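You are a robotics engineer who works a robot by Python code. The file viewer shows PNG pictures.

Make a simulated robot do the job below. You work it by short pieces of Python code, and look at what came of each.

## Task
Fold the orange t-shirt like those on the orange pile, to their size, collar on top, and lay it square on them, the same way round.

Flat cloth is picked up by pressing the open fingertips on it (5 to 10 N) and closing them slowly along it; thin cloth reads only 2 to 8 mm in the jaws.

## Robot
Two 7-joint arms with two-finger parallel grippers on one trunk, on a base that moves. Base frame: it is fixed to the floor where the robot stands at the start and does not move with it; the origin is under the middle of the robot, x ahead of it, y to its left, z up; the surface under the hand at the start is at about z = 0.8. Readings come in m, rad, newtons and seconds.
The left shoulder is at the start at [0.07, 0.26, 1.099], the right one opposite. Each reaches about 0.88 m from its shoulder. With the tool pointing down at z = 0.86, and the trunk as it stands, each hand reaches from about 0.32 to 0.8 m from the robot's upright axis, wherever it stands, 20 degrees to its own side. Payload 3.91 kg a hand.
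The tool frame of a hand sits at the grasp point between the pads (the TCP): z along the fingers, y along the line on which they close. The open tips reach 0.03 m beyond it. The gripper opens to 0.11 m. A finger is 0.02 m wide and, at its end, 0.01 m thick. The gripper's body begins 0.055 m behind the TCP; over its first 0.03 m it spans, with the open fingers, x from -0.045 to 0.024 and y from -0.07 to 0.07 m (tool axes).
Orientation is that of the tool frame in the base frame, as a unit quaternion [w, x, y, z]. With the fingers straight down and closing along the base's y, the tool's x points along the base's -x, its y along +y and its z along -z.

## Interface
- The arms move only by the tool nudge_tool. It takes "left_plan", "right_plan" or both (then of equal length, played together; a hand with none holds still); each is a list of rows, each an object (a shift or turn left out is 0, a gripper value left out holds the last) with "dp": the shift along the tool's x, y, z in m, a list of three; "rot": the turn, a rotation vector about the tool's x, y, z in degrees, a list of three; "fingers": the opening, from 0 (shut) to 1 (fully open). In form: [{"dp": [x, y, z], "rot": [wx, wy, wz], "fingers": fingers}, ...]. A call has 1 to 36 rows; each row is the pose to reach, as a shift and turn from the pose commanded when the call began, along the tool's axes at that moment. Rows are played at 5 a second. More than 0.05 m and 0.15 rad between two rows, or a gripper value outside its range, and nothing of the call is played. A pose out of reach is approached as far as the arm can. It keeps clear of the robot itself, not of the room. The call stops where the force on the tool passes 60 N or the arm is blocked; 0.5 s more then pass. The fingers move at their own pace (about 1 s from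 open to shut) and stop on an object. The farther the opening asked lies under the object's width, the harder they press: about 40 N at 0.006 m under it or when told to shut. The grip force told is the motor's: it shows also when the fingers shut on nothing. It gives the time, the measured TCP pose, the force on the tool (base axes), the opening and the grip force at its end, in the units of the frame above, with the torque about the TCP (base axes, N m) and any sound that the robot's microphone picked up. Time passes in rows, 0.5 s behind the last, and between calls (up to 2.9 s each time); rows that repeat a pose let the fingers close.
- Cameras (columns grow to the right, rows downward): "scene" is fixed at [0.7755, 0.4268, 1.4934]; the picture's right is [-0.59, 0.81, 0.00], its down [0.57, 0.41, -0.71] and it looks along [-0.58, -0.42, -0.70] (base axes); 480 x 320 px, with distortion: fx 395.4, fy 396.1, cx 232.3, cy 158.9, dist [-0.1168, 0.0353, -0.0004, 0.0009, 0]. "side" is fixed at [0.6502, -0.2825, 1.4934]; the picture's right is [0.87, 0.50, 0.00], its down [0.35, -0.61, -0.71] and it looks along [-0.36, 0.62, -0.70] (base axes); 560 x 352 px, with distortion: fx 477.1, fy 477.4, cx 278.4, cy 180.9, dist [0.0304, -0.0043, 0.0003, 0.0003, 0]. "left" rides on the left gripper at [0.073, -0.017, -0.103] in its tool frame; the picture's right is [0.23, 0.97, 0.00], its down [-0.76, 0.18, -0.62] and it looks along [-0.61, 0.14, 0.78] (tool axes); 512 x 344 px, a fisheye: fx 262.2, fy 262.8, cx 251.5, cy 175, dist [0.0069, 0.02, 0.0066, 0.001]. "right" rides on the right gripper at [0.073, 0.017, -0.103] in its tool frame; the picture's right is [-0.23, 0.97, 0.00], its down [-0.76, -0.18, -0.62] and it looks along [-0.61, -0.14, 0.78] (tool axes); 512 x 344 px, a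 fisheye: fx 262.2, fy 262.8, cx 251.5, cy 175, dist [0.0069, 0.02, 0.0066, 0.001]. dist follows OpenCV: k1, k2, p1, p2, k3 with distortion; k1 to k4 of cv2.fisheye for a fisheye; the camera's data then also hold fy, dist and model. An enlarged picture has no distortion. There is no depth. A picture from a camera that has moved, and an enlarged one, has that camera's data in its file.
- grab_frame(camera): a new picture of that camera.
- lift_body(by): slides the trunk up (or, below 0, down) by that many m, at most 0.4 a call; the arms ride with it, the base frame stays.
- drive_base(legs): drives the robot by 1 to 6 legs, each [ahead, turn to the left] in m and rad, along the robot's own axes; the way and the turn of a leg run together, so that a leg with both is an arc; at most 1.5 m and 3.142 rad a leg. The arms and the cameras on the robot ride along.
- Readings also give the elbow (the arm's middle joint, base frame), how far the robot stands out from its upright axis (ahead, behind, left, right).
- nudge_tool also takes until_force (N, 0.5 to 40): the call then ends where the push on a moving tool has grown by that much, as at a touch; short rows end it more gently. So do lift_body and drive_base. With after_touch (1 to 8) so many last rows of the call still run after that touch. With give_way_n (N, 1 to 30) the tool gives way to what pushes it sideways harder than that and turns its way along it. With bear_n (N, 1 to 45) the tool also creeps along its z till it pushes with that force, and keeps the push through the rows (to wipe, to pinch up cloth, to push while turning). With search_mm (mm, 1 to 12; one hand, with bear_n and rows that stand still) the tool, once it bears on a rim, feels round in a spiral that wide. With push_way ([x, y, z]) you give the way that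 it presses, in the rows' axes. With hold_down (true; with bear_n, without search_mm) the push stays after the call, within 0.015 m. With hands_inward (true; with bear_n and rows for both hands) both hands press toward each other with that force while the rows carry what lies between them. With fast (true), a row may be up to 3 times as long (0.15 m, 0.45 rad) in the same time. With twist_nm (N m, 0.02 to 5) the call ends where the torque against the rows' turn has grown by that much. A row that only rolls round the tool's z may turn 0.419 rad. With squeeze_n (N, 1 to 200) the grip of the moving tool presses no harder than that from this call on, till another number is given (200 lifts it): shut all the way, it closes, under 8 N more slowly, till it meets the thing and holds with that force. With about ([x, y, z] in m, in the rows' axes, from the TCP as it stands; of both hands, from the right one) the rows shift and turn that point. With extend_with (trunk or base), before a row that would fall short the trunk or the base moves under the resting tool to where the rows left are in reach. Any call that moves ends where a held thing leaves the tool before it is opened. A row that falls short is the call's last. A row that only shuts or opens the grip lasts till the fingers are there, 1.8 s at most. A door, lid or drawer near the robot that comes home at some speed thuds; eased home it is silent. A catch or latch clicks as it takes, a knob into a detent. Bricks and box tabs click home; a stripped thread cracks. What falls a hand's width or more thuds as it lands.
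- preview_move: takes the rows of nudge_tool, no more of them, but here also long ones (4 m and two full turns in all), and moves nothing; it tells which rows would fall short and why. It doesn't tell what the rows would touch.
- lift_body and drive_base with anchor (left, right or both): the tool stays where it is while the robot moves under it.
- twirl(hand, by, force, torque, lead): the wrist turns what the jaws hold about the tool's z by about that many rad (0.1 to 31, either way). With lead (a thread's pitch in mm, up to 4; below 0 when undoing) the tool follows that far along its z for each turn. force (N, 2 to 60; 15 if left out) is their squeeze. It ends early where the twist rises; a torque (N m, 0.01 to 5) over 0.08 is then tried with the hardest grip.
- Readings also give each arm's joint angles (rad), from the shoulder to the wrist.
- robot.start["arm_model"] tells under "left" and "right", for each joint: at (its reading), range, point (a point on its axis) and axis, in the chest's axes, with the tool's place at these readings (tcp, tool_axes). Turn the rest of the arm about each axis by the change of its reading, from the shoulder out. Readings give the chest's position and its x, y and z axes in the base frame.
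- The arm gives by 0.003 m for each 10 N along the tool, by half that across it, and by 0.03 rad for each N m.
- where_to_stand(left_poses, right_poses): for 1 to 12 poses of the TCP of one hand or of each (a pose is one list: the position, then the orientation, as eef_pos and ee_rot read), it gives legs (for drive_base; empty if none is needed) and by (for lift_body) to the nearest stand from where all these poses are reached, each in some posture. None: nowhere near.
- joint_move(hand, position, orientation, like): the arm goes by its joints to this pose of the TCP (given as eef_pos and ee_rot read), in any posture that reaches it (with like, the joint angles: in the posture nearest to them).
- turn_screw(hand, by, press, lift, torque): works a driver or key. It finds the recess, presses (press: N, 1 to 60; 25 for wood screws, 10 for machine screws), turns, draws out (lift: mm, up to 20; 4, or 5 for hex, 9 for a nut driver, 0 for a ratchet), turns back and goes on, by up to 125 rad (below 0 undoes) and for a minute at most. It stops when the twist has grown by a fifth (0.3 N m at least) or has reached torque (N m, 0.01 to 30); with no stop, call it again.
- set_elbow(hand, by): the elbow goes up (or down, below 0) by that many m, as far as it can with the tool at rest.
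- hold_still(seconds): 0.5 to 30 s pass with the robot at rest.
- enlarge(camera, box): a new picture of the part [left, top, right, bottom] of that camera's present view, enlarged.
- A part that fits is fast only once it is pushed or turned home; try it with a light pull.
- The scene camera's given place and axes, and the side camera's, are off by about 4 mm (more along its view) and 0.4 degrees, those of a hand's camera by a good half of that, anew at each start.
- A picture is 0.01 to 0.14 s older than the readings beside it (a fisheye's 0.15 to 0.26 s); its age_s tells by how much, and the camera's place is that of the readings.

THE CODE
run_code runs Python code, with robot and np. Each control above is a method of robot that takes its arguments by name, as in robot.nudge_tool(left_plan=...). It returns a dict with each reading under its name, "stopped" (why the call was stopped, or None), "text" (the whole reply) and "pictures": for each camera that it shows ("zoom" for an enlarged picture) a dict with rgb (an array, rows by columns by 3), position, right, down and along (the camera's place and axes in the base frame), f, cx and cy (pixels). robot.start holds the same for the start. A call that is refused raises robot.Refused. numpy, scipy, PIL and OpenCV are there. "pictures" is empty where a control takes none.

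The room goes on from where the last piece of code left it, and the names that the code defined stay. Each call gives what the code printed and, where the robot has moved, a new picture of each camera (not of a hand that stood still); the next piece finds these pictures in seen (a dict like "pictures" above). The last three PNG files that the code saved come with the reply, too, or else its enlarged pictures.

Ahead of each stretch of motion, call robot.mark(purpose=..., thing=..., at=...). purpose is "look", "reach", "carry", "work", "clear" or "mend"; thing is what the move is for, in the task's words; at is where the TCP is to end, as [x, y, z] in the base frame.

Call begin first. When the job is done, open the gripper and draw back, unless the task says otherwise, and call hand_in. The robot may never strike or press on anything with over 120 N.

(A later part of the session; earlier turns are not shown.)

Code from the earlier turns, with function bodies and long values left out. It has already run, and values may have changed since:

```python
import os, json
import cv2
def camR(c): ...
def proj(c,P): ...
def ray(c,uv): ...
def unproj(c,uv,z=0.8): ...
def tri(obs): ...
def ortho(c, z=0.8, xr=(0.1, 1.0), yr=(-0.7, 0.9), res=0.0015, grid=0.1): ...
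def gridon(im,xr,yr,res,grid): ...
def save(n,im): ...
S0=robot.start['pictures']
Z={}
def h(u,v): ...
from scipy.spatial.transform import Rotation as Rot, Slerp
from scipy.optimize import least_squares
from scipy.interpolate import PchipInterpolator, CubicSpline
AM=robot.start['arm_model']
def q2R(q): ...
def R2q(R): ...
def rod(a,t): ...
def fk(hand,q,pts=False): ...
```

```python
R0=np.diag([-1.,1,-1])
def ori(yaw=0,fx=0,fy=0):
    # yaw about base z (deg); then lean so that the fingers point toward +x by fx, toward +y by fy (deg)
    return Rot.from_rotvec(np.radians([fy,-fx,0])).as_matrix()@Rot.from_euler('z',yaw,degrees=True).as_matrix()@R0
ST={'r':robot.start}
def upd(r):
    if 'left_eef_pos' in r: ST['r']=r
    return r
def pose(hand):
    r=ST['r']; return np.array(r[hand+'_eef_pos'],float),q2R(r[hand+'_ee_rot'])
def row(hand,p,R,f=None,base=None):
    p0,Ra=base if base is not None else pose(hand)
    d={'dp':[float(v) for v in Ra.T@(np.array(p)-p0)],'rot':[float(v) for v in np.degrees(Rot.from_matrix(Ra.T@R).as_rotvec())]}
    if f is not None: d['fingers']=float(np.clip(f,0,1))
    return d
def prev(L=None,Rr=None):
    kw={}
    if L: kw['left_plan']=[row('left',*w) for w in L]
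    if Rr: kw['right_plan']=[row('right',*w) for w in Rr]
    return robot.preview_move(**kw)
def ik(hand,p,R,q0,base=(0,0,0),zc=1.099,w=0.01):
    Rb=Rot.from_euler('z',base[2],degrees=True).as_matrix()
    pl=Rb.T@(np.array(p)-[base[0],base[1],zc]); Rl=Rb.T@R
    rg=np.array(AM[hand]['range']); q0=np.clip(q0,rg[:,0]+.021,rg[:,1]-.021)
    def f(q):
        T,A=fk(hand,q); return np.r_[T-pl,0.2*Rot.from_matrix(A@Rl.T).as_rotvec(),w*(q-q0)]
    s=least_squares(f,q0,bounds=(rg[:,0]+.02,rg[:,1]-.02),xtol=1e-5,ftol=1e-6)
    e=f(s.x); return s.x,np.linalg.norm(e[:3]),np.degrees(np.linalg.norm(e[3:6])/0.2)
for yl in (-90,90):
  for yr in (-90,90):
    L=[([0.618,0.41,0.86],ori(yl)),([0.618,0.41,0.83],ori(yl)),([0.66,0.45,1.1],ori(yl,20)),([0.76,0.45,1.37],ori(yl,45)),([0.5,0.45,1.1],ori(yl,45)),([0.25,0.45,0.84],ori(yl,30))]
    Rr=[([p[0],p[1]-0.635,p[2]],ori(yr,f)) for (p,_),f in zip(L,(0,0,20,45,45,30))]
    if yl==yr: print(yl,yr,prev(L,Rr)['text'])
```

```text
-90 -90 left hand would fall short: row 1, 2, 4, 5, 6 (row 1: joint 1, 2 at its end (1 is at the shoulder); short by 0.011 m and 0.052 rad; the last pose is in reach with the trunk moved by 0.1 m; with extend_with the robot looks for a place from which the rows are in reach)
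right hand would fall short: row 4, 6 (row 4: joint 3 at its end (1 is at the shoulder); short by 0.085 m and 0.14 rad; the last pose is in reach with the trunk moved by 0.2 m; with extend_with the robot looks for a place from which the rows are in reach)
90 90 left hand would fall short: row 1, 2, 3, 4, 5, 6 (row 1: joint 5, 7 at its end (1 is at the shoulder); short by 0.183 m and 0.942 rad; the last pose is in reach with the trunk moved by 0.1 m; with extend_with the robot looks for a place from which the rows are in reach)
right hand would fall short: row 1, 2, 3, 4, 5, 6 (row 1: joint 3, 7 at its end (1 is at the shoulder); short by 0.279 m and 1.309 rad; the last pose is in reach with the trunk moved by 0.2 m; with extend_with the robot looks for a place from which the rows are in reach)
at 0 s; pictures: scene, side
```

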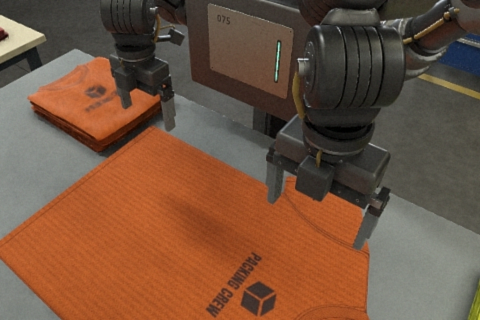

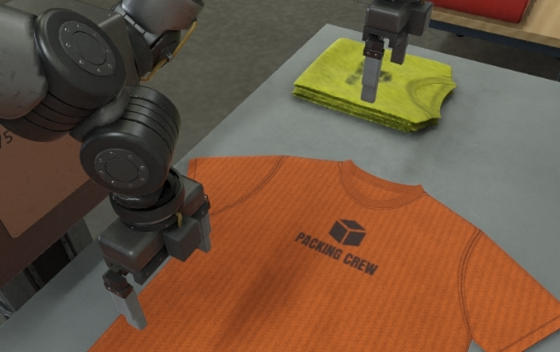

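```python
rng=np.random.default_rng(0)
_A={h_:np.array([np.array(a)/np.linalg.norm(a) for a in AM[h_]['axis']]) for h_ in AM}
_P={h_:np.array(AM[h_]['point']) for h_ in AM}
RG={h_:np.array(AM[h_]['range']) for h_ in AM}
def fkj(hand,q):
    m=AM[hand]; R=np.eye(3); t=np.zeros(3); P=np.zeros((7,3));Ax=np.zeros((7,3))
    for i in range(7):
        a=_A[hand][i];p=_P[hand][i]
        P[i]=R@p+t; Ax[i]=R@a
        Ri=rod(a,q[i]-m['at'][i]); t=R@(p-Ri@p)+t; R=R@Ri
    T=R@np.array(m['tcp'])+t; A=R@np.array(m['tool_axes']).T
    J=np.vstack([np.cross(Ax,T-P).T,Ax.T]); return T,A,J,P
def ik2(hand,p,R,q0,base=(0,0,0),zc=1.099,it=40,ns=0.15):
    Rb=Rot.from_euler('z',base[2],degrees=True).as_matrix()
    pl=Rb.T@(np.array(p)-[base[0],base[1],zc]); Rl=Rb.T@R
    rg=RG[hand]; q=np.clip(np.array(q0,float),rg[:,0]+.01,rg[:,1]-.01); W=np.array([1,1,1,.25,.25,.25])
    for k in range(it):
        T,A,J,P=fkj(hand,q); e=np.r_[pl-T,cv2.Rodrigues(Rl@A.T)[0].ravel()]*W; Jw=J*W[:,None]
        g=np.maximum(0,0.45-(q-rg[:,0]))-np.maximum(0,0.45-(rg[:,1]-q))
        free=np.ones(7)
        for _ in range(2):
            Jf=Jw*free; Ji=Jf.T@np.linalg.inv(Jf@Jf.T+2e-4*np.eye(6))
            dq=Ji@e+(ns if k<it-6 else 0)*(np.eye(7)-Ji@Jf)@(g*free)*2
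            hit=((q+dq<rg[:,0]+.01)|(q+dq>rg[:,1]-.01))&(free>0)
            if not hit.any(): break
            free[hit]=0
        s=np.abs(dq).max(); dq*=min(1,0.3/max(s,1e-9)); q=np.clip(q+dq,rg[:,0]+.01,rg[:,1]-.01)
    T,A,J,P=fkj(hand,q)
    return q,np.linalg.norm(pl-T),np.degrees(np.linalg.norm(cv2.Rodrigues(Rl@A.T)[0])),P@Rb.T+[base[0],base[1],zc]
def sols(hand,p,R,base=(0,0,0),zc=1.099,n=25):
    out=[]
    for k in range(n):
        rg=RG[hand]; q,e,a,P=ik2(hand,p,R,rng.uniform(rg[:,0],rg[:,1]),base,zc,it=60)
        if e<0.002 and a<1 and all(np.abs(q-o[0]).max()>0.5 for o in out): out.append((q,np.minimum(q-rg[:,0],rg[:,1]-q).min(),P[3]))
    return sorted(out,key=lambda o:-o[1])
np.set_printoptions(precision=3,suppress=True,linewidth=160)
for hand,p in (('left',[0.618,0.41,0.83]),('right',[0.618,-0.225,0.83])):
    for yaw in (-90,90):
        print(hand,yaw)
        for o in sols(hand,p,ori(yaw)): print('  ',o[0],round(o[1],2),o[2])
```

```text
left -90
   [ 1.826 -0.063  2.196  1.221  1.072  0.441  1.952] 0.34 [0.441 0.261 1.177]
   [ 1.832  0.601 -2.231  1.19  -1.167  0.385  0.596] 0.3 [0.39  0.454 1.165]
left 90
   [ 1.826 -0.063  2.196  1.221  1.071  0.441 -1.19 ] 0.34 [0.441 0.261 1.177]
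   [ 1.832  0.601 -2.231  1.19  -1.167  0.384 -2.545] 0.3 [0.39  0.454 1.165]
right -90
   [ 1.838  0.312 -2.193  1.33  -1.101  0.371 -2.115] 0.37 [ 0.429 -0.353  1.179]
right 90
   [ 1.838  0.312 -2.194  1.329 -1.101  0.372  1.026] 0.37 [ 0.429 -0.352  1.179]
   [ 1.922 -0.389  2.41   1.369  0.935  0.45   2.153] 0.01 [ 0.414 -0.136  1.201]
at 0 s; pictures: none, as the robot has not moved
```

```python
for n,cam,box in [('k','scene',[165,0,345,160]),('l','side',[0,130,150,340])]:
    Z[n]=robot.enlarge(camera=cam,box=box)['pictures']['zoom']
for n in 'kl':
    im=(255*(Z[n]['rgb']/255.)**0.6).astype(np.uint8)
    save('z%s.png'%n,cv2.resize(im,None,fx=2,fy=2,interpolation=cv2.INTER_CUBIC))
```

```text
at 0 s; pictures: zk.png, zl.png
```

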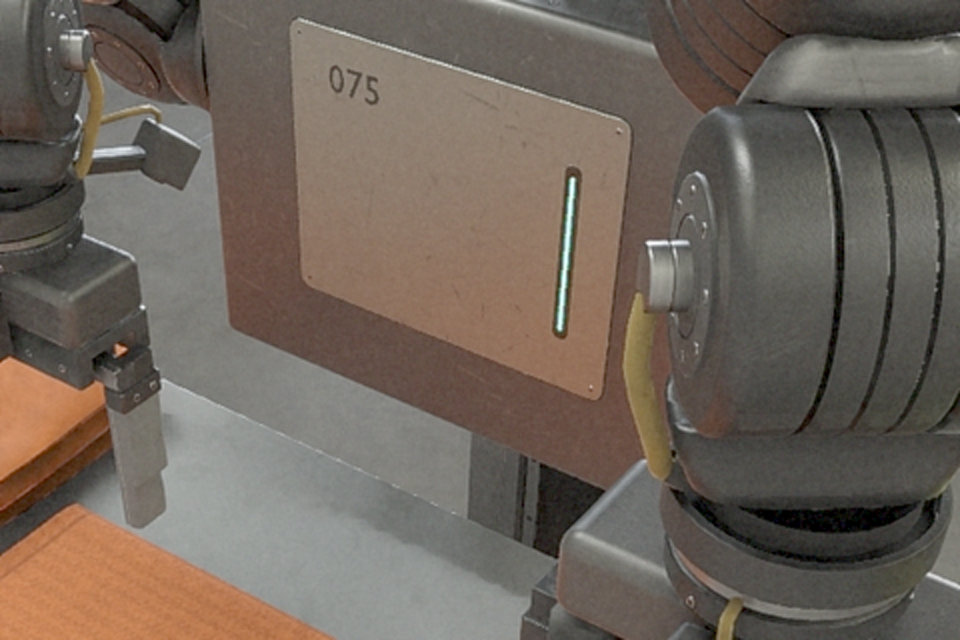

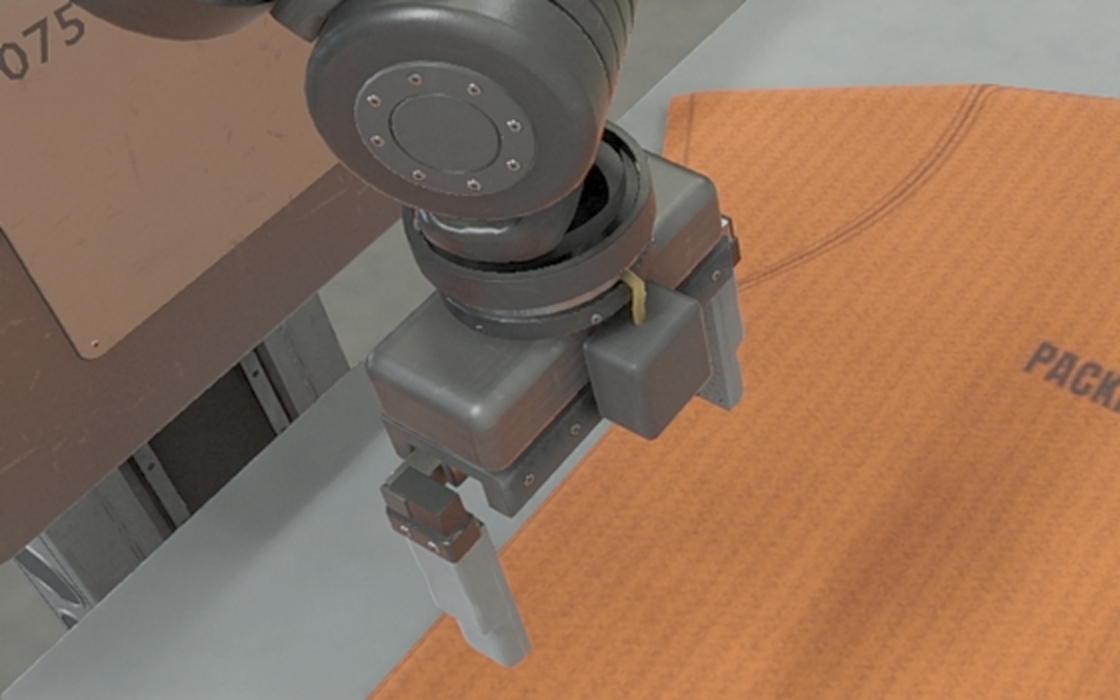

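```python
X,e=tri([(Z['k'],h(310,278)),(Z['l'],h(95,344))]); print(X,e)
def onx(c,uv,x):
    d=ray(c,uv)[0]; p=np.array(c['position']); return p+d*(x-p[0])/d[0]
print(onx(Z['k'],h(231,326),X[0]),onx(Z['k'],h(600,487),X[0]),onx(Z['k'],h(591,388),X[0]))
for x in (0.0,-0.03,-0.06):
    print(x,onx(Z['k'],h(471,470),x),onx(Z['l'],h(75,590),x),onx(Z['l'],h(335,330),x))
```

```text
[ 0.133 -0.102  0.984] [0.0004, 0.0004]
[ 0.133 -0.171  0.922] [0.133 0.111 0.921] [0.133 0.098 0.986]
0.0 [ 0.    -0.063  0.767] [ 0.    -0.129  0.721] [0.    0.067 0.738]
-0.03 [-0.03  -0.082  0.738] [-0.03  -0.122  0.686] [-0.03   0.083  0.703]
-0.06 [-0.06 -0.1   0.71] [-0.06  -0.115  0.65 ] [-0.06   0.099  0.668]
at 0 s; pictures: none, as the robot has not moved
```

```python
def tip2tcp(tip,R): return np.array(tip,float)-0.03*R[:,2]
def track(hand,wps,q0,base=(0,0,0),zc=1.099,n=6,verbose=True):
    q=np.array(q0,float); res=[]
    for i,(p,R) in enumerate(wps):
        if i==0: seq=[(p,R)]
        else:
            pa,Ra=wps[i-1]; sl=Slerp([0,1],Rot.from_matrix([Ra,R])); seq=[(np.array(pa)+(np.array(p)-pa)*t,sl(t).as_matrix()) for t in np.linspace(0,1,n+1)[1:]]
        worst=0
        for pp,RR in seq:
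            q,e,a,P=ik2(hand,pp,RR,q,base,zc,it=14); worst=max(worst,e+a*0.003)
        m=np.minimum(q-RG[hand][:,0],RG[hand][:,1]-q)
        res.append((worst,m.min()))
        if verbose: print('   ',hand[0],np.array(p),'err %.3f'%worst,'marg %.2f j%d'%(m.min(),m.argmin()+1),q.round(2),'elb',P[3].round(2))
    return q,res
qL0=np.array(robot.start['left_joint angles']);qR0=np.array(robot.start['right_joint angles'])
qLb=np.array([2.627,0.583,-2.34,1.747,-1.389,0.801,2.468])
print(fk('left',qLb))
def flip(y,yaw,dy=0.02):
    W=[((0.618,y,0.80),0),((0.68,y+dy,1.08),20),((0.81,y+dy,1.33),55),((0.55,y+dy,1.05),35),((0.305,y+dy,0.815),20)]
    return [(tip2tcp(t,ori(yaw,f)),ori(yaw,f)) for t,f in W]
for zc in (1.1,1.2,1.3):
    print(zc)
    track('left',[pose('left')]+flip(0.41,-90),qL0,zc=zc)
    track('left',[pose('left')]+flip(0.41,-90),qLb,zc=zc)
    track('right',[pose('right')]+flip(-0.225,-90),qR0,zc=zc)
```

```text
(array([0.476, 0.338, 0.024]), array([[-1.   , -0.002, -0.002],
       [-0.002,  1.   , -0.003],
       [ 0.002, -0.003, -1.   ]]))
1.1
    l [0.477 0.338 1.124] err 0.000 marg 0.01 j2 [-0.52  2.56  0.81  1.75 -1.39  0.8   2.47] elb [0.25 0.45 1.37]
    l [0.618 0.41  0.83 ] err 0.034 marg 0.01 j2 [-1.09  2.56  0.49  1.45 -0.74  0.45  0.87] elb [0.37 0.46 1.23]
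    l [0.67  0.43  1.108] err 0.004 marg 0.01 j5 [-0.95  2.56  1.13  0.95 -1.46  0.35  0.34] elb [0.35 0.45 1.28]
    l [0.785 0.43  1.347] err 0.061 marg 0.01 j2 [-0.92  2.56  1.58  0.72 -1.13 -0.05  0.12] elb [0.33 0.44 1.3 ]
    l [0.533 0.43  1.075] err 0.021 marg 0.35 j5 [-0.48  2.13  0.77  2.01 -1.12  0.06  0.91] elb [0.19 0.57 1.28]
    l [0.295 0.43  0.843] err 0.058 marg 0.08 j4 [-0.48  2.35 -0.58  2.43 -0.   -0.26  0.63] elb [0.21 0.54 1.31]
    l [0.477 0.338 1.124] err 0.000 marg 0.12 j5 [ 2.65  0.57 -2.38  1.75 -1.34  0.81  2.48] elb [0.25 0.45 1.38]
    l [0.618 0.41  0.83 ] err 0.000 marg 0.31 j3 [ 1.84  0.6  -2.26  1.2  -1.14  0.4   0.61] elb [0.39 0.45 1.17]
    l [0.67  0.43  1.108] err 0.000 marg 0.21 j5 [ 2.29  0.53 -2.32  1.02 -1.26  0.55  0.46] elb [0.34 0.43 1.31]
    l [0.785 0.43  1.347] err 0.019 marg 0.03 j3 [ 2.32  0.28 -2.53  0.37 -0.75  0.78  0.57] elb [0.36 0.35 1.33]
    l [0.533 0.43  1.075] err 0.000 marg 0.25 j5 [ 2.56  1.06 -2.21  2.01 -1.22  0.04  0.9 ] elb [0.2  0.58 1.26]
    l [0.295 0.43  0.843] err 0.097 marg 0.07 j4 [ 2.09  1.64 -2.12  2.44 -1.32 -0.18  0.76] elb [0.08 0.64 1.09]
    r [ 0.381 -0.067  1.038] err 0.000 marg 0.33 j7 [ 2.6   0.11 -2.15  2.14 -0.65  0.66 -2.68] elb [ 0.28 -0.28  1.42]
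    r [ 0.618 -0.225  0.83 ] err 0.000 marg 0.37 j3 [ 1.84  0.31 -2.2   1.33 -1.1   0.37 -2.11] elb [ 0.43 -0.35  1.18]
    r [ 0.67  -0.205  1.108] err 0.000 marg 0.32 j3 [ 2.31  0.22 -2.24  1.23 -1.14  0.55 -2.14] elb [ 0.36 -0.32  1.34]
    r [ 0.785 -0.205  1.347] err 0.001 marg 0.01 j3 [ 2.31 -0.08 -2.55  0.34 -0.86  0.75 -2.32] elb [ 0.37 -0.21  1.33]
    r [ 0.533 -0.205  1.075] err 0.000 marg 0.36 j4 [ 2.5   0.47 -2.15  2.15 -1.06  0.02 -1.54] elb [ 0.29 -0.41  1.37]
    r [ 0.295 -0.205  0.843] err 0.113 marg 0.01 j3 [ 2.17 -0.02 -2.56  2.46 -0.63 -0.29 -1.05] elb [ 0.4  -0.24  1.29]
1.2
    l [0.477 0.338 1.124] err 0.000 marg 0.10 j2 [-0.66  2.47  0.78  1.94 -1.2   0.58  2.67] elb [0.28 0.48 1.43]
    l [0.618 0.41  0.83 ] err 0.089 marg 0.02 j2 [-1.13  2.54  0.31  1.57 -0.44  0.29  0.97] elb [0.37 0.47 1.31]
    l [0.67  0.43  1.108] err 0.053 marg 0.04 j2 [-0.91  2.52  0.7   1.29 -0.97  0.42  0.69] elb [0.34 0.46 1.38]
    l [0.785 0.43  1.347] err 0.013 marg 0.01 j2 [-1.    2.55  1.46  0.78 -1.08 -0.    0.21] elb [0.35 0.44 1.38]
    l [0.533 0.43  1.075] err 0.000 marg 0.41 j4 [-0.73  2.03  0.8   2.1  -1.02 -0.18  0.9 ] elb [0.21 0.59 1.33]
    l [0.295 0.43  0.843] err 0.000 marg 0.04 j4 [-0.82  1.69  0.1   2.48 -0.69 -0.72  0.64] elb [0.13 0.64 1.21]
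    l [0.477 0.338 1.124] err 0.000 marg 0.22 j5 [ 2.46  0.69 -2.31  1.94 -1.25  0.57  2.66] elb [0.28 0.48 1.42]
    l [0.618 0.41  0.83 ] err 0.000 marg 0.38 j3 [ 1.61  0.58 -2.19  1.07 -1.05  0.3   0.57] elb [0.4  0.44 1.2 ]
    l [0.67  0.43  1.108] err 0.000 marg 0.31 j5 [ 2.14  0.67 -2.21  1.23 -1.15  0.33  0.58] elb [0.34 0.48 1.35]
    l [0.785 0.43  1.347] err 0.000 marg 0.45 j3 [ 2.26  0.51 -2.12  0.76 -0.9   0.29  0.42] elb [0.35 0.42 1.41]
    l [0.533 0.43  1.075] err 0.000 marg 0.35 j5 [ 2.3   1.15 -2.17  2.1  -1.12 -0.2   0.89] elb [0.21 0.59 1.31]
    l [0.295 0.43  0.843] err 0.000 marg 0.03 j4 [ 1.56  1.54 -2.16  2.48 -0.87 -0.71  0.67] elb [0.11 0.64 1.18]
    r [ 0.381 -0.067  1.038] err 0.000 marg 0.30 j4 [ 2.39  0.03 -2.21  2.21 -0.65  0.36 -2.64] elb [ 0.34 -0.25  1.46]
    r [ 0.618 -0.225  0.83 ] err 0.000 marg 0.41 j3 [ 1.62  0.29 -2.15  1.2  -1.05  0.24 -2.19] elb [ 0.44 -0.35  1.2 ]
    r [ 0.67  -0.205  1.108] err 0.000 marg 0.38 j5 [ 2.15  0.3  -2.17  1.39 -1.08  0.3  -2.04] elb [ 0.39 -0.35  1.39]
    r [ 0.785 -0.205  1.347] err 0.000 marg 0.44 j3 [ 2.29  0.19 -2.12  0.94 -0.95  0.14 -2.29] elb [ 0.36 -0.31  1.44]
    r [ 0.533 -0.205  1.075] err 0.000 marg 0.28 j4 [ 2.27  0.46 -2.17  2.24 -1.07 -0.27 -1.46] elb [ 0.35 -0.4   1.41]
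    r [ 0.295 -0.205  0.843] err 0.056 marg 0.01 j3 [ 1.68 -0.   -2.56  2.48 -1.   -0.83 -0.83] elb [ 0.45 -0.24  1.22]
1.3
    l [0.477 0.338 1.124] err 0.000 marg 0.16 j2 [-0.9   2.4   0.84  2.01 -1.14  0.33  2.73] elb [0.31 0.5  1.47]
    l [0.618 0.41  0.83 ] err 0.181 marg 0.01 j2 [-1.09  2.56  0.21  1.71 -0.37  0.15  1.02] elb [0.37 0.46 1.42]
    l [0.67  0.43  1.108] err 0.140 marg 0.05 j2 [-1.03  2.52  0.58  1.37 -0.72  0.31  0.81] elb [0.35 0.47 1.44]
    l [0.785 0.43  1.347] err 0.000 marg 0.06 j2 [-0.91  2.51  0.85  1.12 -0.65  0.12  0.64] elb [0.33 0.46 1.48]
    l [0.533 0.43  1.075] err 0.000 marg 0.33 j1 [-0.82  2.13  0.44  2.1  -0.6  -0.37  0.84] elb [0.24 0.57 1.42]
    l [0.295 0.43  0.843] err 0.050 marg 0.04 j1 [-1.11  1.72  0.02  2.26 -0.14 -0.67  0.24] elb [0.13 0.63 1.3 ]
    l [0.477 0.338 1.124] err 0.000 marg 0.25 j5 [ 2.2   0.77 -2.22  2.   -1.21  0.32  2.72] elb [0.32 0.5  1.45]
    l [0.618 0.41  0.83 ] err 0.000 marg 0.39 j3 [ 1.38  0.47 -2.18  0.8  -0.92  0.32  0.49] elb [0.41 0.41 1.22]
    l [0.67  0.43  1.108] err 0.000 marg 0.41 j5 [ 1.94  0.74 -2.12  1.3  -1.06  0.15  0.6 ] elb [0.35 0.5  1.39]
    l [0.785 0.43  1.347] err 0.000 marg 0.54 j3 [ 2.14  0.68 -2.03  1.08 -0.81  0.03  0.49] elb [0.34 0.48 1.46]
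    l [0.533 0.43  1.075] err 0.000 marg 0.43 j4 [ 1.98  1.19 -2.13  2.09 -0.93 -0.41  0.78] elb [0.23 0.6  1.35]
    l [0.295 0.43  0.843] err 0.000 marg 0.28 j4 [ 1.09  1.4  -2.14  2.23 -0.26 -0.77  0.28] elb [0.14 0.63 1.24]
    r [ 0.381 -0.067  1.038] err 0.000 marg 0.30 j3 [ 2.11 -0.02 -2.26  2.19 -0.71  0.09 -2.65] elb [ 0.4  -0.23  1.48]
    r [ 0.618 -0.225  0.83 ] err 0.000 marg 0.44 j3 [ 1.39  0.22 -2.12  0.93 -0.98  0.19 -2.32] elb [ 0.44 -0.32  1.22]
    r [ 0.67  -0.205  1.108] err 0.000 marg 0.42 j5 [ 1.95  0.35 -2.11  1.44 -1.05  0.09 -2.03] elb [ 0.42 -0.36  1.42]
    r [ 0.785 -0.205  1.347] err 0.000 marg 0.47 j3 [ 2.18  0.3  -2.1   1.21 -0.87 -0.11 -2.18] elb [ 0.38 -0.35  1.5 ]
    r [ 0.533 -0.205  1.075] err 0.000 marg 0.30 j4 [ 1.99  0.45 -2.18  2.21 -1.08 -0.54 -1.46] elb [ 0.4  -0.4   1.43]
    r [ 0.295 -0.205  0.843] err 0.000 marg 0.01 j3 [ 1.31  0.02 -2.56  2.37 -1.42 -1.1  -0.55] elb [ 0.43 -0.25  1.18]
at 0 s; pictures: none, as the robot has not moved
```

```python
CMD={}
def basepose(hand):
    p,R=pose(hand)
    if hand in CMD:
        pc,Rc=CMD[hand]
        if np.degrees(Rot.from_matrix(R.T@Rc).magnitude())<1.2: R=Rc
        if pc is not None and np.linalg.norm(pc-p)<0.002: p=pc
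    return p,R
def params(R):
    z=R[:,2]; ax=np.cross([0,0,-1.],z); s=np.linalg.norm(ax); ang=np.arctan2(s,-z[2])
    rv=ax/s*ang if s>1e-9 else np.zeros(3)
    Y=Rot.from_rotvec(-rv).as_matrix()@R@R0.T
    return np.degrees(np.arctan2(Y[1,0],Y[0,0])),-np.degrees(rv[1]),np.degrees(rv[0])
def tip(hand):
    p,R=pose(hand); return p+0.03*R[:,2]
FIN={'left':0.11,'right':0.11}
def path(hand,keys,n,kind='spline'):
    # keys: (u in 0..1, tip xyz, yaw, fx, fy, opening in m or None); eased in time
    p,R=basepose(hand); y0,a0,b0=params(R)
    y0+=360*np.round((keys[0][2]-y0)/360)
    U=[0]+[k[0] for k in keys]; V=[list(p+0.03*R[:,2])+[y0,a0,b0]]+[list(k[1])+list(k[2:5]) for k in keys]
    F=[FIN[hand]]
    for k in keys: F.append(F[-1] if len(k)<6 or k[5] is None else k[5])
    V=np.array(V,float)
    s=PchipInterpolator(U,V) if kind=='pchip' or len(U)<3 else CubicSpline(U,V,bc_type='natural')
    t=np.linspace(0,1,201); v=np.minimum(1,np.minimum(t,1-t)/0.18+0.03); uu=np.cumsum(v); uu=(uu-uu[0])/(uu[-1]-uu[0])
    u=np.interp(np.arange(1,n+1)/n,t,uu); out=[]
    for ui in u:
        w=s(ui); Ri=ori(*w[3:6]); out.append((tip2tcp(w[:3],Ri),Ri,float(np.interp(ui,U,F))))
    return out
def mkrows(hand,W):
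    b=basepose(hand); rows=[]; pp,Rp=b; mx=[0,0]; last=FIN[hand]
    for i,(p,R,f) in enumerate(W):
        mx=[max(mx[0],np.linalg.norm(p-pp)),max(mx[1],Rot.from_matrix(Rp.T@R).magnitude())]; pp,Rp=p,R
        g=None
        if abs(f-last)>=0.0045 or (abs(f-W[-1][2])<1e-9 and abs(f-last)>1e-6): g=f/0.11; last=f
        rows.append(row(hand,p,R,g,b))
    return rows,mx
def brief(r):
    print('t',r.get('clock'),'stopped:',r.get('stopped'),'base',r.get('robot x, y, heading'),'chest',r.get('chest position'))
    for h_ in ('left','right'):
        print(' ',h_,'tip',tip(h_),'ypr',np.round(params(pose(h_)[1]),1),'F',r[h_+'_ft_force'],'w',r[h_+'_gripper_width'],'g',r[h_+'_grasp_force'],'q',np.round(r[h_+'_joint angles'],2),'elb',r[h_+'_elbow'])
def go(L=None,Rr=None,dry=False,**kw):
    plans={}
    for h_,W in (('left',L),('right',Rr)):
        if W:
            plans[h_+'_plan'],mx=mkrows(h_,W)
            if dry: print(h_,'max step',np.round(mx,3))
    if dry:
        r=robot.preview_move(**plans); print(r['text']); return r
    r=upd(robot.nudge_tool(**plans,**kw))
    for h_,W in (('left',L),('right',Rr)):
        if W:
            CMD[h_]=(None if (r['stopped'] or 'bear_n' in kw) else W[-1][0],W[-1][1]); FIN[h_]=W[-1][2]
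    brief(r); return r
print(params(ori(-90,20,-10)))
robot.mark(purpose='reach',thing='orange t-shirt, shoulder on the far fold line',at=[0.62,0.403,0.832])
try:
    r=upd(robot.joint_move(hand='left',position=[0.605,0.395,0.94],orientation=R2q(ori(-90)),like=[2.02,0.6,-2.26,1.25,-1.15,0.45,0.6]))
    CMD['left']=(np.array([0.605,0.395,0.94]),ori(-90))
    print(r['text']); brief(r)
except robot.Refused as e: print('refused',e)
```

```text
(np.float64(-89.99999999999999), np.float64(19.999999999999996), np.float64(-9.999999999999998))
clock: 6.0
left_eef_pos: [0.6057, 0.3952, 0.9401]
left_ee_rot: [-0.002, 0.708, 0.707, -0.001]
left_ft_force: [0.0, -0.3, -0.2]
left_torque: [0.04, 0.0, 0.0]
left_gripper_width: 0.11
left_grasp_force: 0.0
left_joint angles: [2.077, 0.576, -2.293, 1.286, -1.281, 0.52, 0.63]
left_elbow: [0.369, 0.447, 1.24]
right_eef_pos: [0.3809, -0.0668, 1.0377]
right_ee_rot: [-0.001, 0.0, 1.0, 0.001]
right_ft_force: [-0.3, -0.1, -0.1]
right_torque: [0.01, -0.05, 0.0]
right_gripper_width: 0.11
right_grasp_force: 0.0
right_joint angles: [2.667, 0.068, -2.243, 2.14, -0.525, 0.668, -2.66]
right_elbow: [0.261, -0.262, 1.427]
trunk travel left (down, up): [-0.609, 0.331]
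robot x, y, heading: [0.0001, 0.0017, 0.0]
stands out: [0.68, 0.28, 0.53, 0.34]
chest position: [0.0004, 0.0, 1.0984]
chest axes: [[1.0, 0.0, -0.0003], [0.0, 1.0, 0.0], [0.0003, 0.0, 1.0]]
t 6.0 stopped: None base [0.0001, 0.0017, 0.0] chest [0.0004, 0.0, 1.0984]
  left tip [0.606 0.395 0.91 ] ypr [-90.1  -0.2   0.1] F [0.0, -0.3, -0.2] w 0.11 g 0.0 q [ 2.08  0.58 -2.29  1.29 -1.28  0.52  0.63] elb [0.369, 0.447, 1.24]
  right tip [ 0.381 -0.067  1.008] ypr [-0.  -0.1  0.1] F [-0.3, -0.1, -0.1] w 0.11 g 0.0 q [ 2.67  0.07 -2.24  2.14 -0.52  0.67 -2.66] elb [0.261, -0.262, 1.427]
at 6 s; pictures: scene, left, side
```

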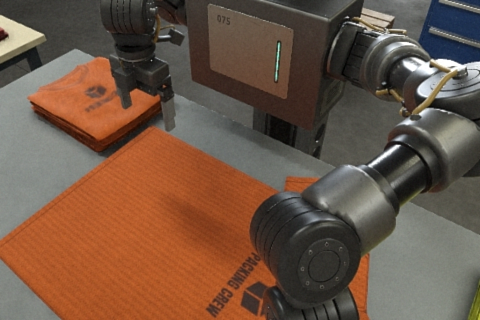

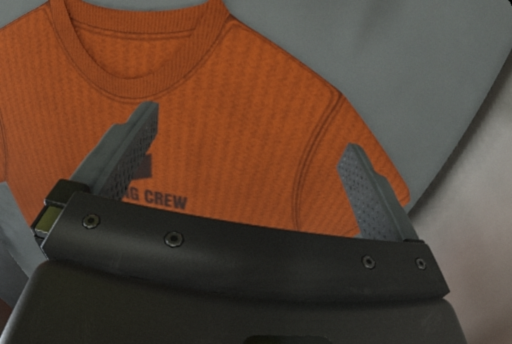

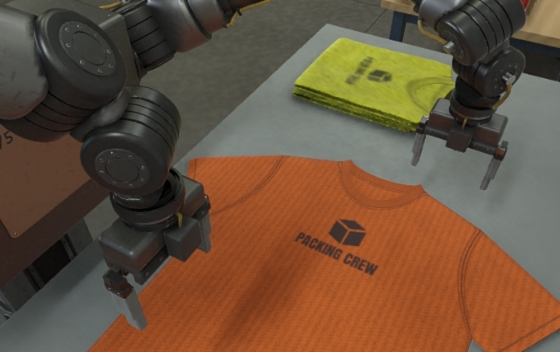

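```python
save('o1.png',ortho(seen['left'],z=0.801,xr=(0.35,0.9),yr=(0.1,0.55),res=0.0007,grid=0.05))
L=path('left',[(1,(0.62,0.403,0.812),-90,0,0,0.06)],18)
Rr=path('right',[(0.65,(0.58,-0.205,0.90),-70,0,0,0.07),(1,(0.62,-0.224,0.812),-90,0,0,0.06)],18)
r=go(L,Rr,dry=True)
if 'short' not in r['text']:
    robot.mark(purpose='reach',thing='orange t-shirt, shoulder and hem on the far fold line',at=[0.62,-0.224,0.832])
    r=go(L,Rr)
```

```text
left max step [0.007 0.   ]
right max step [0.031 0.142]
every row is in reach
t 10.5 stopped: None base [0.0001, 0.0017, 0.0] chest [0.0003, 0.0002, 1.099]
  left tip [0.62  0.403 0.812] ypr [-90.2   0.2   0.3] F [0.1, -0.1, 0.0] w 0.0601 g 0.1 q [ 1.86  0.58 -2.25  1.2  -1.17  0.4   0.62] elb [0.391, 0.448, 1.175]
  right tip [ 0.62  -0.224  0.812] ypr [-90.    0.2   0. ] F [-0.3, 0.0, -0.1] w 0.0601 g 0.0 q [ 1.87  0.3  -2.22  1.34 -1.09  0.4  -2.1 ] elb [0.427, -0.35, 1.191]
at 10 s; pictures: scene, right, left, side, o1.png
```

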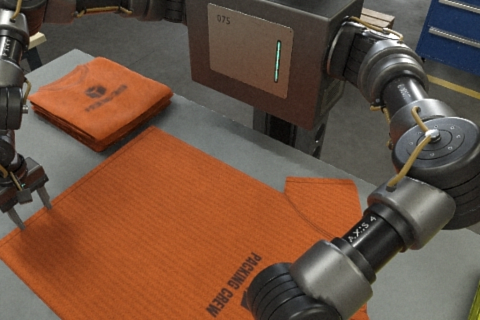

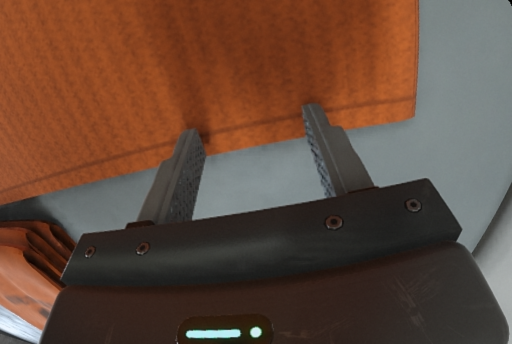

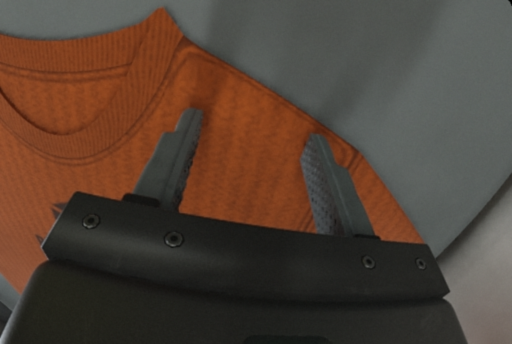

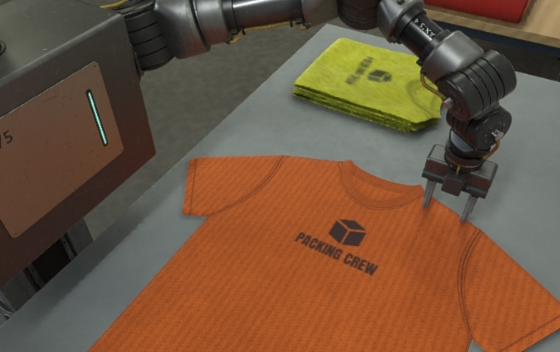

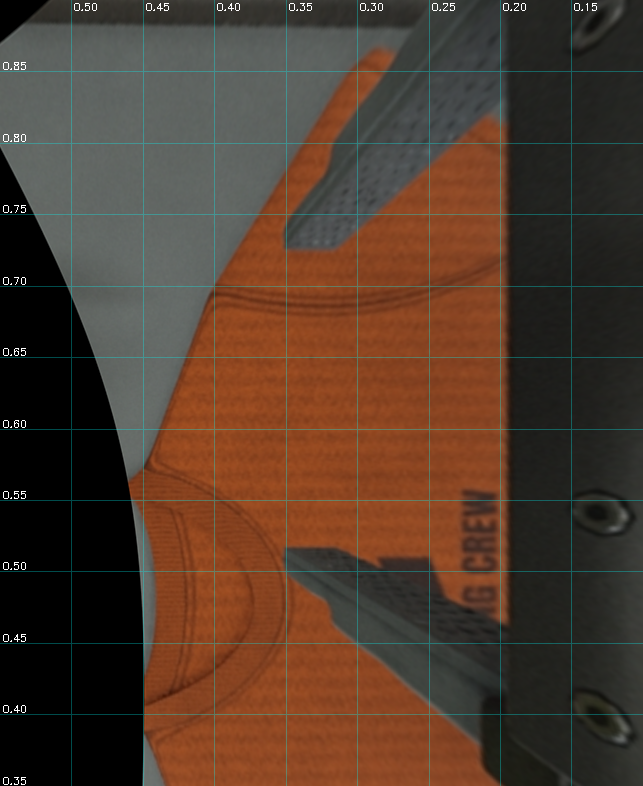

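```python
Z['pile']=robot.enlarge(camera='scene',box=[20,45,185,155])['pictures']['zoom']
Z['pileR']=robot.enlarge(camera='right',box=[0,190,120,344])['pictures']['zoom']
save('o1.png',ortho(Z['pile'],z=0.85,xr=(0.05,0.47),yr=(-0.66,-0.2),res=0.0006,grid=0.05))
robot.mark(purpose='reach',thing='orange t-shirt: press the fingertips on it and pinch',at=[0.62,0.403,0.83])
still=[{'dp':[0,0,0]} for _ in range(8)]
r=upd(robot.nudge_tool(left_plan=still,right_plan=still,bear_n=7))
for h_ in CMD: CMD[h_]=(None,CMD[h_][1])
print(r['text']); brief(r)
```

```text
clock: 12.3
left_eef_pos: [0.6195, 0.4026, 0.8321]
left_ee_rot: [-0.001, 0.708, 0.706, 0.003]
left_ft_force: [1.1, 0.5, 6.0]
left_mean force: [0.43, 0.29, 3.19]
left_torque: [0.02, 0.08, -0.01]
left_gripper_width: 0.0601
left_grasp_force: 0.1
left_joint angles: [1.841, 0.581, -2.25, 1.197, -1.154, 0.393, 0.618]
left_elbow: [0.393, 0.448, 1.168]
right_eef_pos: [0.6199, -0.2245, 0.8329]
right_ee_rot: [0.001, 0.707, 0.707, 0.001]
right_ft_force: [-0.1, -0.3, 6.8]
right_mean force: [-0.1, -0.18, 3.21]
right_torque: [-0.04, -0.03, 0.01]
right_gripper_width: 0.0601
right_grasp_force: 0.1
right_joint angles: [1.854, 0.3, -2.225, 1.326, -1.075, 0.393, -2.107]
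right_elbow: [0.429, -0.349, 1.184]
left joints allow a turn about the tool's z of: [3.665, -2.443]
right joints allow a turn about the tool's z of: [5.236, -1.047]
trunk travel left (down, up): [-0.609, 0.331]
robot x, y, heading: [0.0001, 0.0017, 0.0]
stands out: [0.68, 0.28, 0.53, 0.43]
chest position: [-0.001, -0.0001, 1.0991]
chest axes: [[1.0, 0.0, 0.0011], [0.0, 1.0, 0.0001], [-0.0011, -0.0001, 1.0]]
t 12.3 stopped: None base [0.0001, 0.0017, 0.0] chest [-0.001, -0.0001, 1.0991]
  left tip [0.62  0.403 0.802] ypr [-90.2   0.2   0.3] F [1.1, 0.5, 6.0] w 0.0601 g 0.1 q [ 1.84  0.58 -2.25  1.2  -1.15  0.39  0.62] elb [0.393, 0.448, 1.168]
  right tip [ 0.62  -0.225  0.803] ypr [-90.    0.2   0. ] F [-0.1, -0.3, 6.8] w 0.0601 g 0.1 q [ 1.85  0.3  -2.22  1.33 -1.08  0.39 -2.11] elb [0.429, -0.349, 1.184]
at 12 s; pictures: scene, right, left, side, o1.png
```

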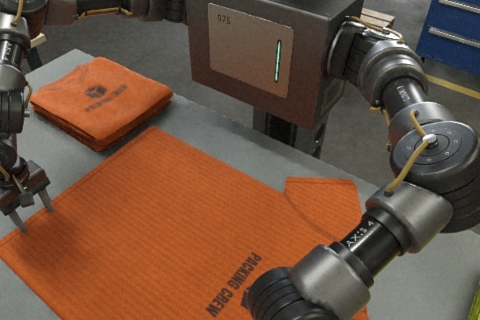

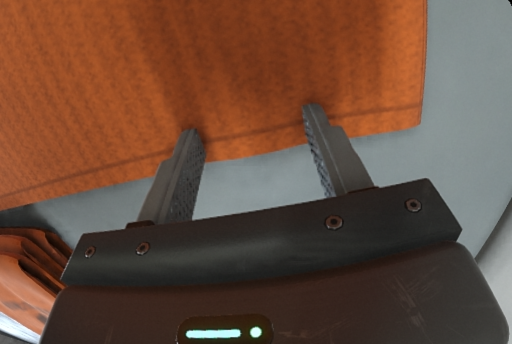

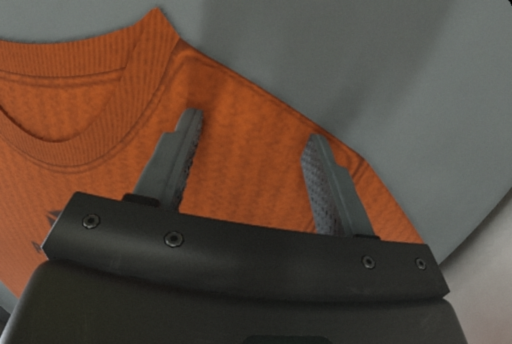

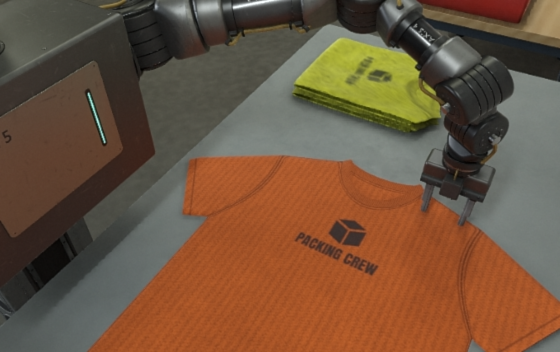

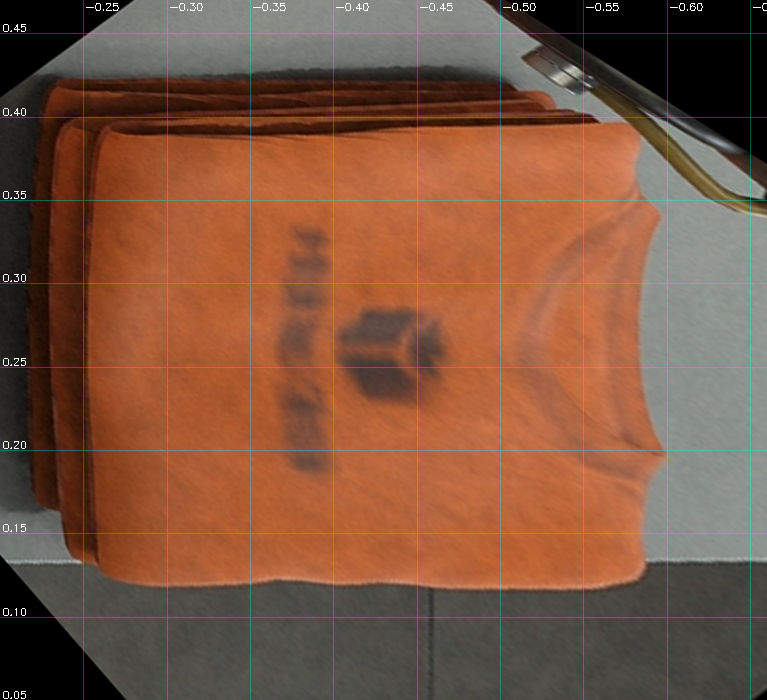

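```python
def pinch(hands=('left','right'),n=7,pre=0,step=0.006):
    w0=max(FIN[h_] for h_ in hands)
    k=int(np.ceil((w0-0.013)/step))
    plans={}
    for h_ in hands:
        ws=list(np.linspace(FIN[h_],0.013,k+1)[1:])+[0,0,0]
        plans[h_+'_plan']=[{'dp':[0,0,0]} for _ in range(pre)]+[{'dp':[0,0,0],'fingers':float(w/0.11)} for w in ws]
    r=upd(robot.nudge_tool(**plans,bear_n=n))
    for h_ in hands: CMD[h_]=(None,CMD[h_][1]); FIN[h_]=0.0
    brief(r); return r
r=pinch()
```

```text
t 26.7 stopped: None base [0.0001, 0.0017, 0.0] chest [-0.0015, -0.0002, 1.0991]
  left tip [0.619 0.402 0.802] ypr [-90.2   0.2  -0.2] F [-1.7, -0.4, 7.1] w 0.0047 g 13.9 q [ 1.84  0.59 -2.24  1.2  -1.15  0.39  0.61] elb [0.392, 0.45, 1.167]
  right tip [ 0.619 -0.224  0.803] ypr [-89.8   0.4  -0.1] F [0.4, 0.0, 7.3] w 0.0043 g 39.7 q [ 1.85  0.3  -2.22  1.34 -1.08  0.38 -2.1 ] elb [0.429, -0.35, 1.184]
at 27 s; pictures: scene, right, left, side
```

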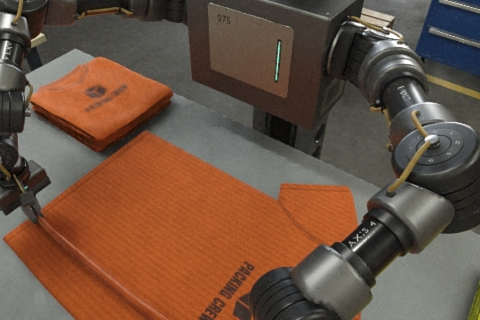

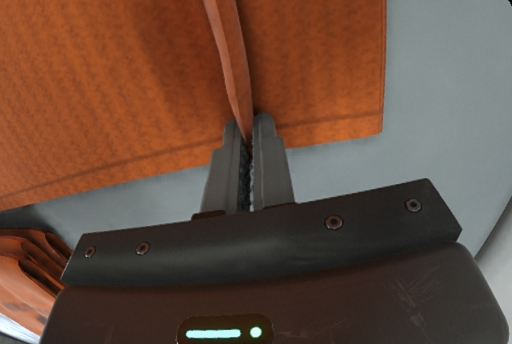

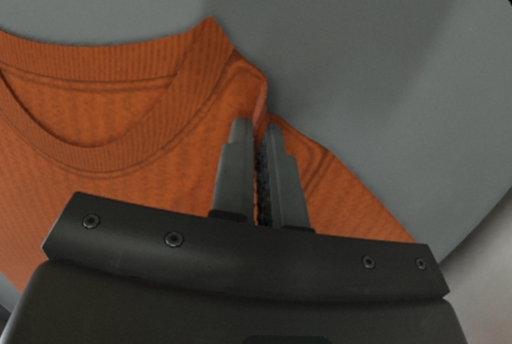

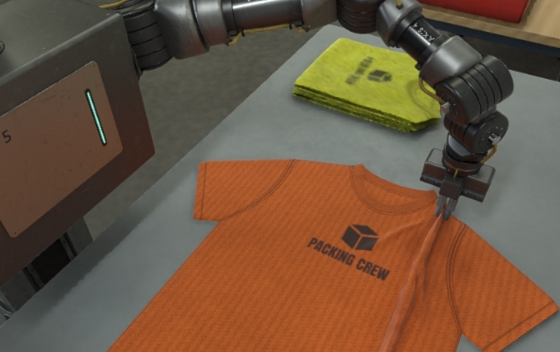

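```python
robot.mark(purpose='work',thing='orange t-shirt: lift by the fold line to turn it face down',at=[0.62,0.403,1.04])
r=upd(robot.lift_body(by=0.21)); brief(r)
```

```text
t 29.8 stopped: None base [0.0001, 0.0017, 0.0] chest [0.0009, 0.0002, 1.3089]
  left tip [0.621 0.403 1.007] ypr [-90.2   0.1  -0.1] F [0.2, -0.7, -0.4] w 0.0047 g 13.0 q [ 1.83  0.59 -2.24  1.2  -1.15  0.39  0.61] elb [0.392, 0.45, 1.375]
  right tip [ 0.62  -0.223  1.008] ypr [-89.8   0.2   0. ] F [-0.2, 0.2, -0.5] w 0.0043 g 40.2 q [ 1.85  0.3  -2.22  1.33 -1.07  0.38 -2.1 ] elb [0.43, -0.349, 1.391]
at 30 s; pictures: scene, right, left, side
```

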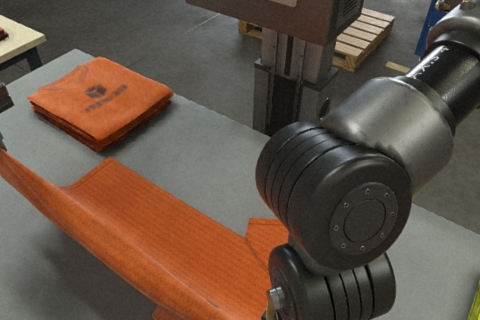

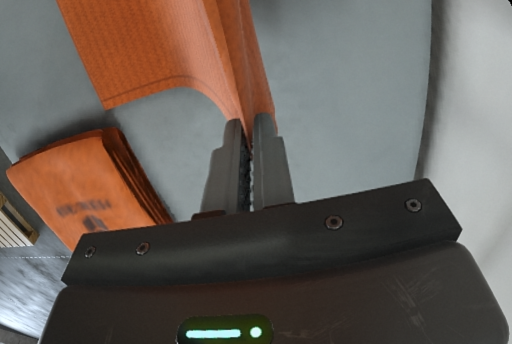

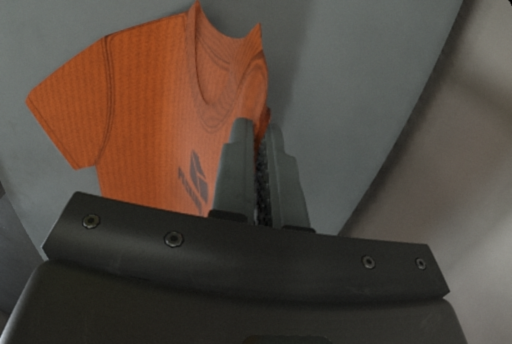

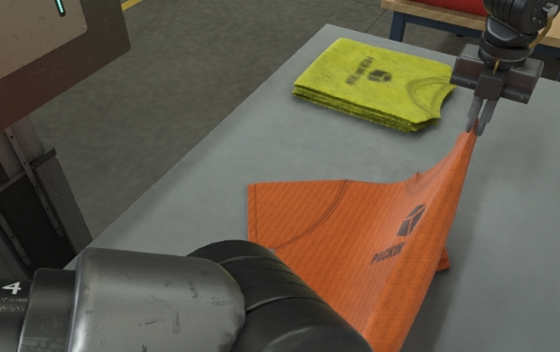

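```python
def planeview(c,x,yr=(-0.35,0.55),zr=(0.75,1.4),res=0.001,grid=0.05):
    zs=np.arange(zr[1],zr[0],-res); ys=np.arange(yr[1],yr[0],-res)
    Zz,Y=np.meshgrid(zs,ys,indexing='ij')
    uv=proj(c,np.stack([np.full_like(Y,x),Y,Zz],-1)).astype(np.float32)
    im=cv2.remap(np.ascontiguousarray(c['rgb']),uv[...,0],uv[...,1],cv2.INTER_CUBIC)
    return gridon(im,zr,yr,res,grid)
save('o1.png',planeview(seen['scene'],0.62,zr=(0.75,1.1)))
Z['m']=robot.enlarge(camera='right',box=[60,0,320,180])['pictures']['zoom']
Z['n']=robot.enlarge(camera='right',box=[0,110,190,270])['pictures']['zoom']
save('zm.png',cv2.resize(Z['m']['rgb'],None,fx=2,fy=2,interpolation=cv2.INTER_CUBIC))
save('o2.png',ortho(Z['n'],z=0.85,xr=(0.05,0.47),yr=(-0.66,-0.2),res=0.0006,grid=0.05))
```

```text
at 31 s; pictures: o1.png, zm.png, o2.png
```

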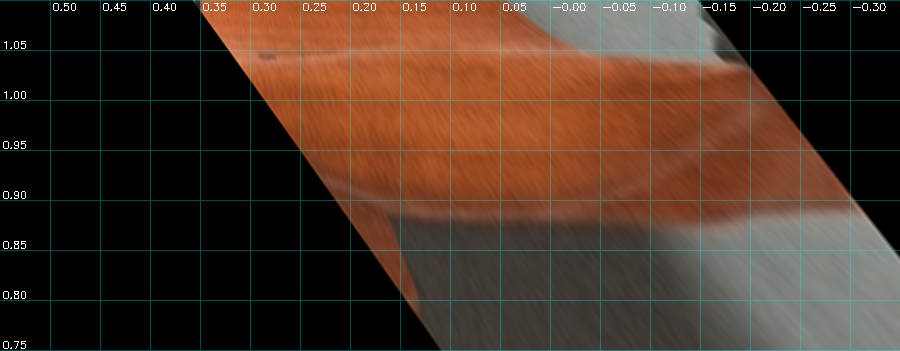

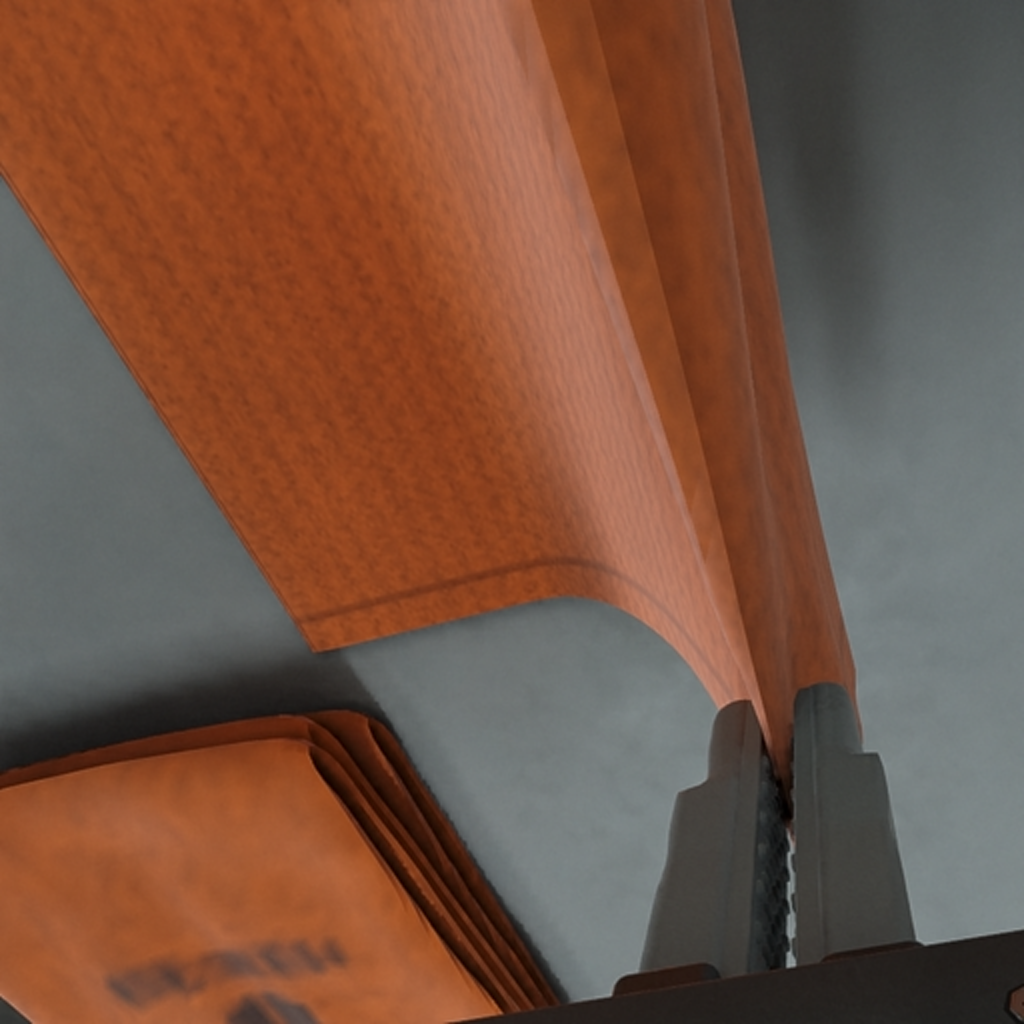

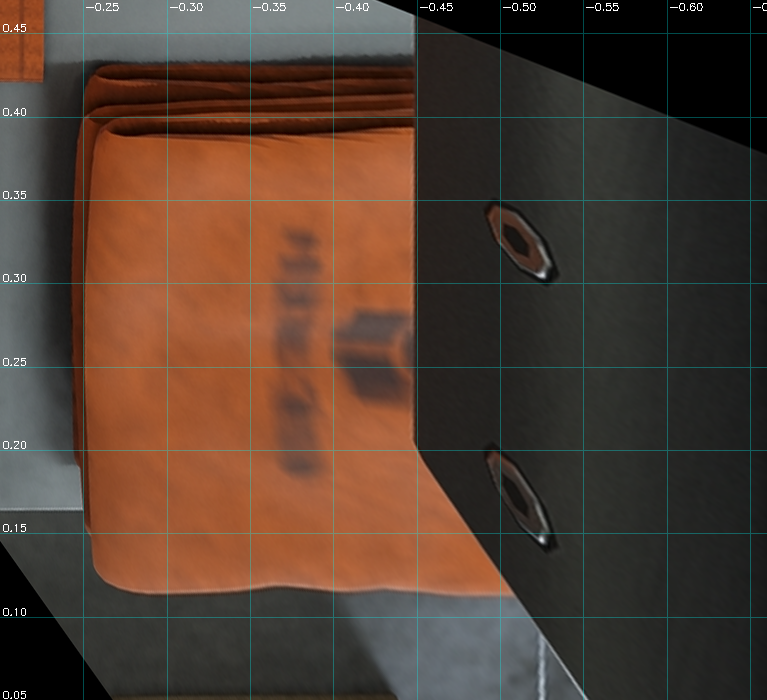

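```python
def both(keys,yl,yr,n,yaw=-90,**kw):
    return (path('left',[(u,(x,yl,z),yaw,fx,0,f) for u,x,z,fx,f in keys],n,**kw),
            path('right',[(u,(x,yr,z),yaw,fx,0,f) for u,x,z,fx,f in keys],n,**kw))
L=path('left',[(0.55,(0.75,0.428,1.16),-90,45,0),(1,(0.815,0.444,1.322),-90,78,0)],24)
Rr=path('right',[(0.55,(0.75,-0.203,1.16),-90,45,0),(1,(0.815,-0.189,1.322),-90,78,0)],24)
r=go(L,Rr,dry=True)
if 'short' not in r['text']:
    robot.mark(purpose='work',thing='orange t-shirt: lift it clear to turn it face down',at=L[-1][0].tolist())
    r=go(L,Rr)
```

```text
left max step [0.018 0.073]
right max step [0.018 0.073]
every row is in reach
t 35.7 stopped: None base [0.0001, 0.0017, 0.0] chest [0.0004, 0.0001, 1.3083]
  left tip [0.815 0.443 1.323] ypr [-90.3  77.8  -0.2] F [0.1, -1.3, -0.6] w 0.0043 g 12.8 q [ 1.96  0.92 -1.96  1.41 -0.3  -0.37  0.35] elb [0.308, 0.543, 1.394]
  right tip [ 0.814 -0.19   1.323] ypr [-89.8  77.9   0.4] F [0.1, 0.8, -0.4] w 0.004 g 40.0 q [ 2.11  0.38 -2.18  1.52 -0.56 -0.7  -2.14] elb [0.388, -0.378, 1.479]
at 36 s; pictures: scene, right, left, side
```

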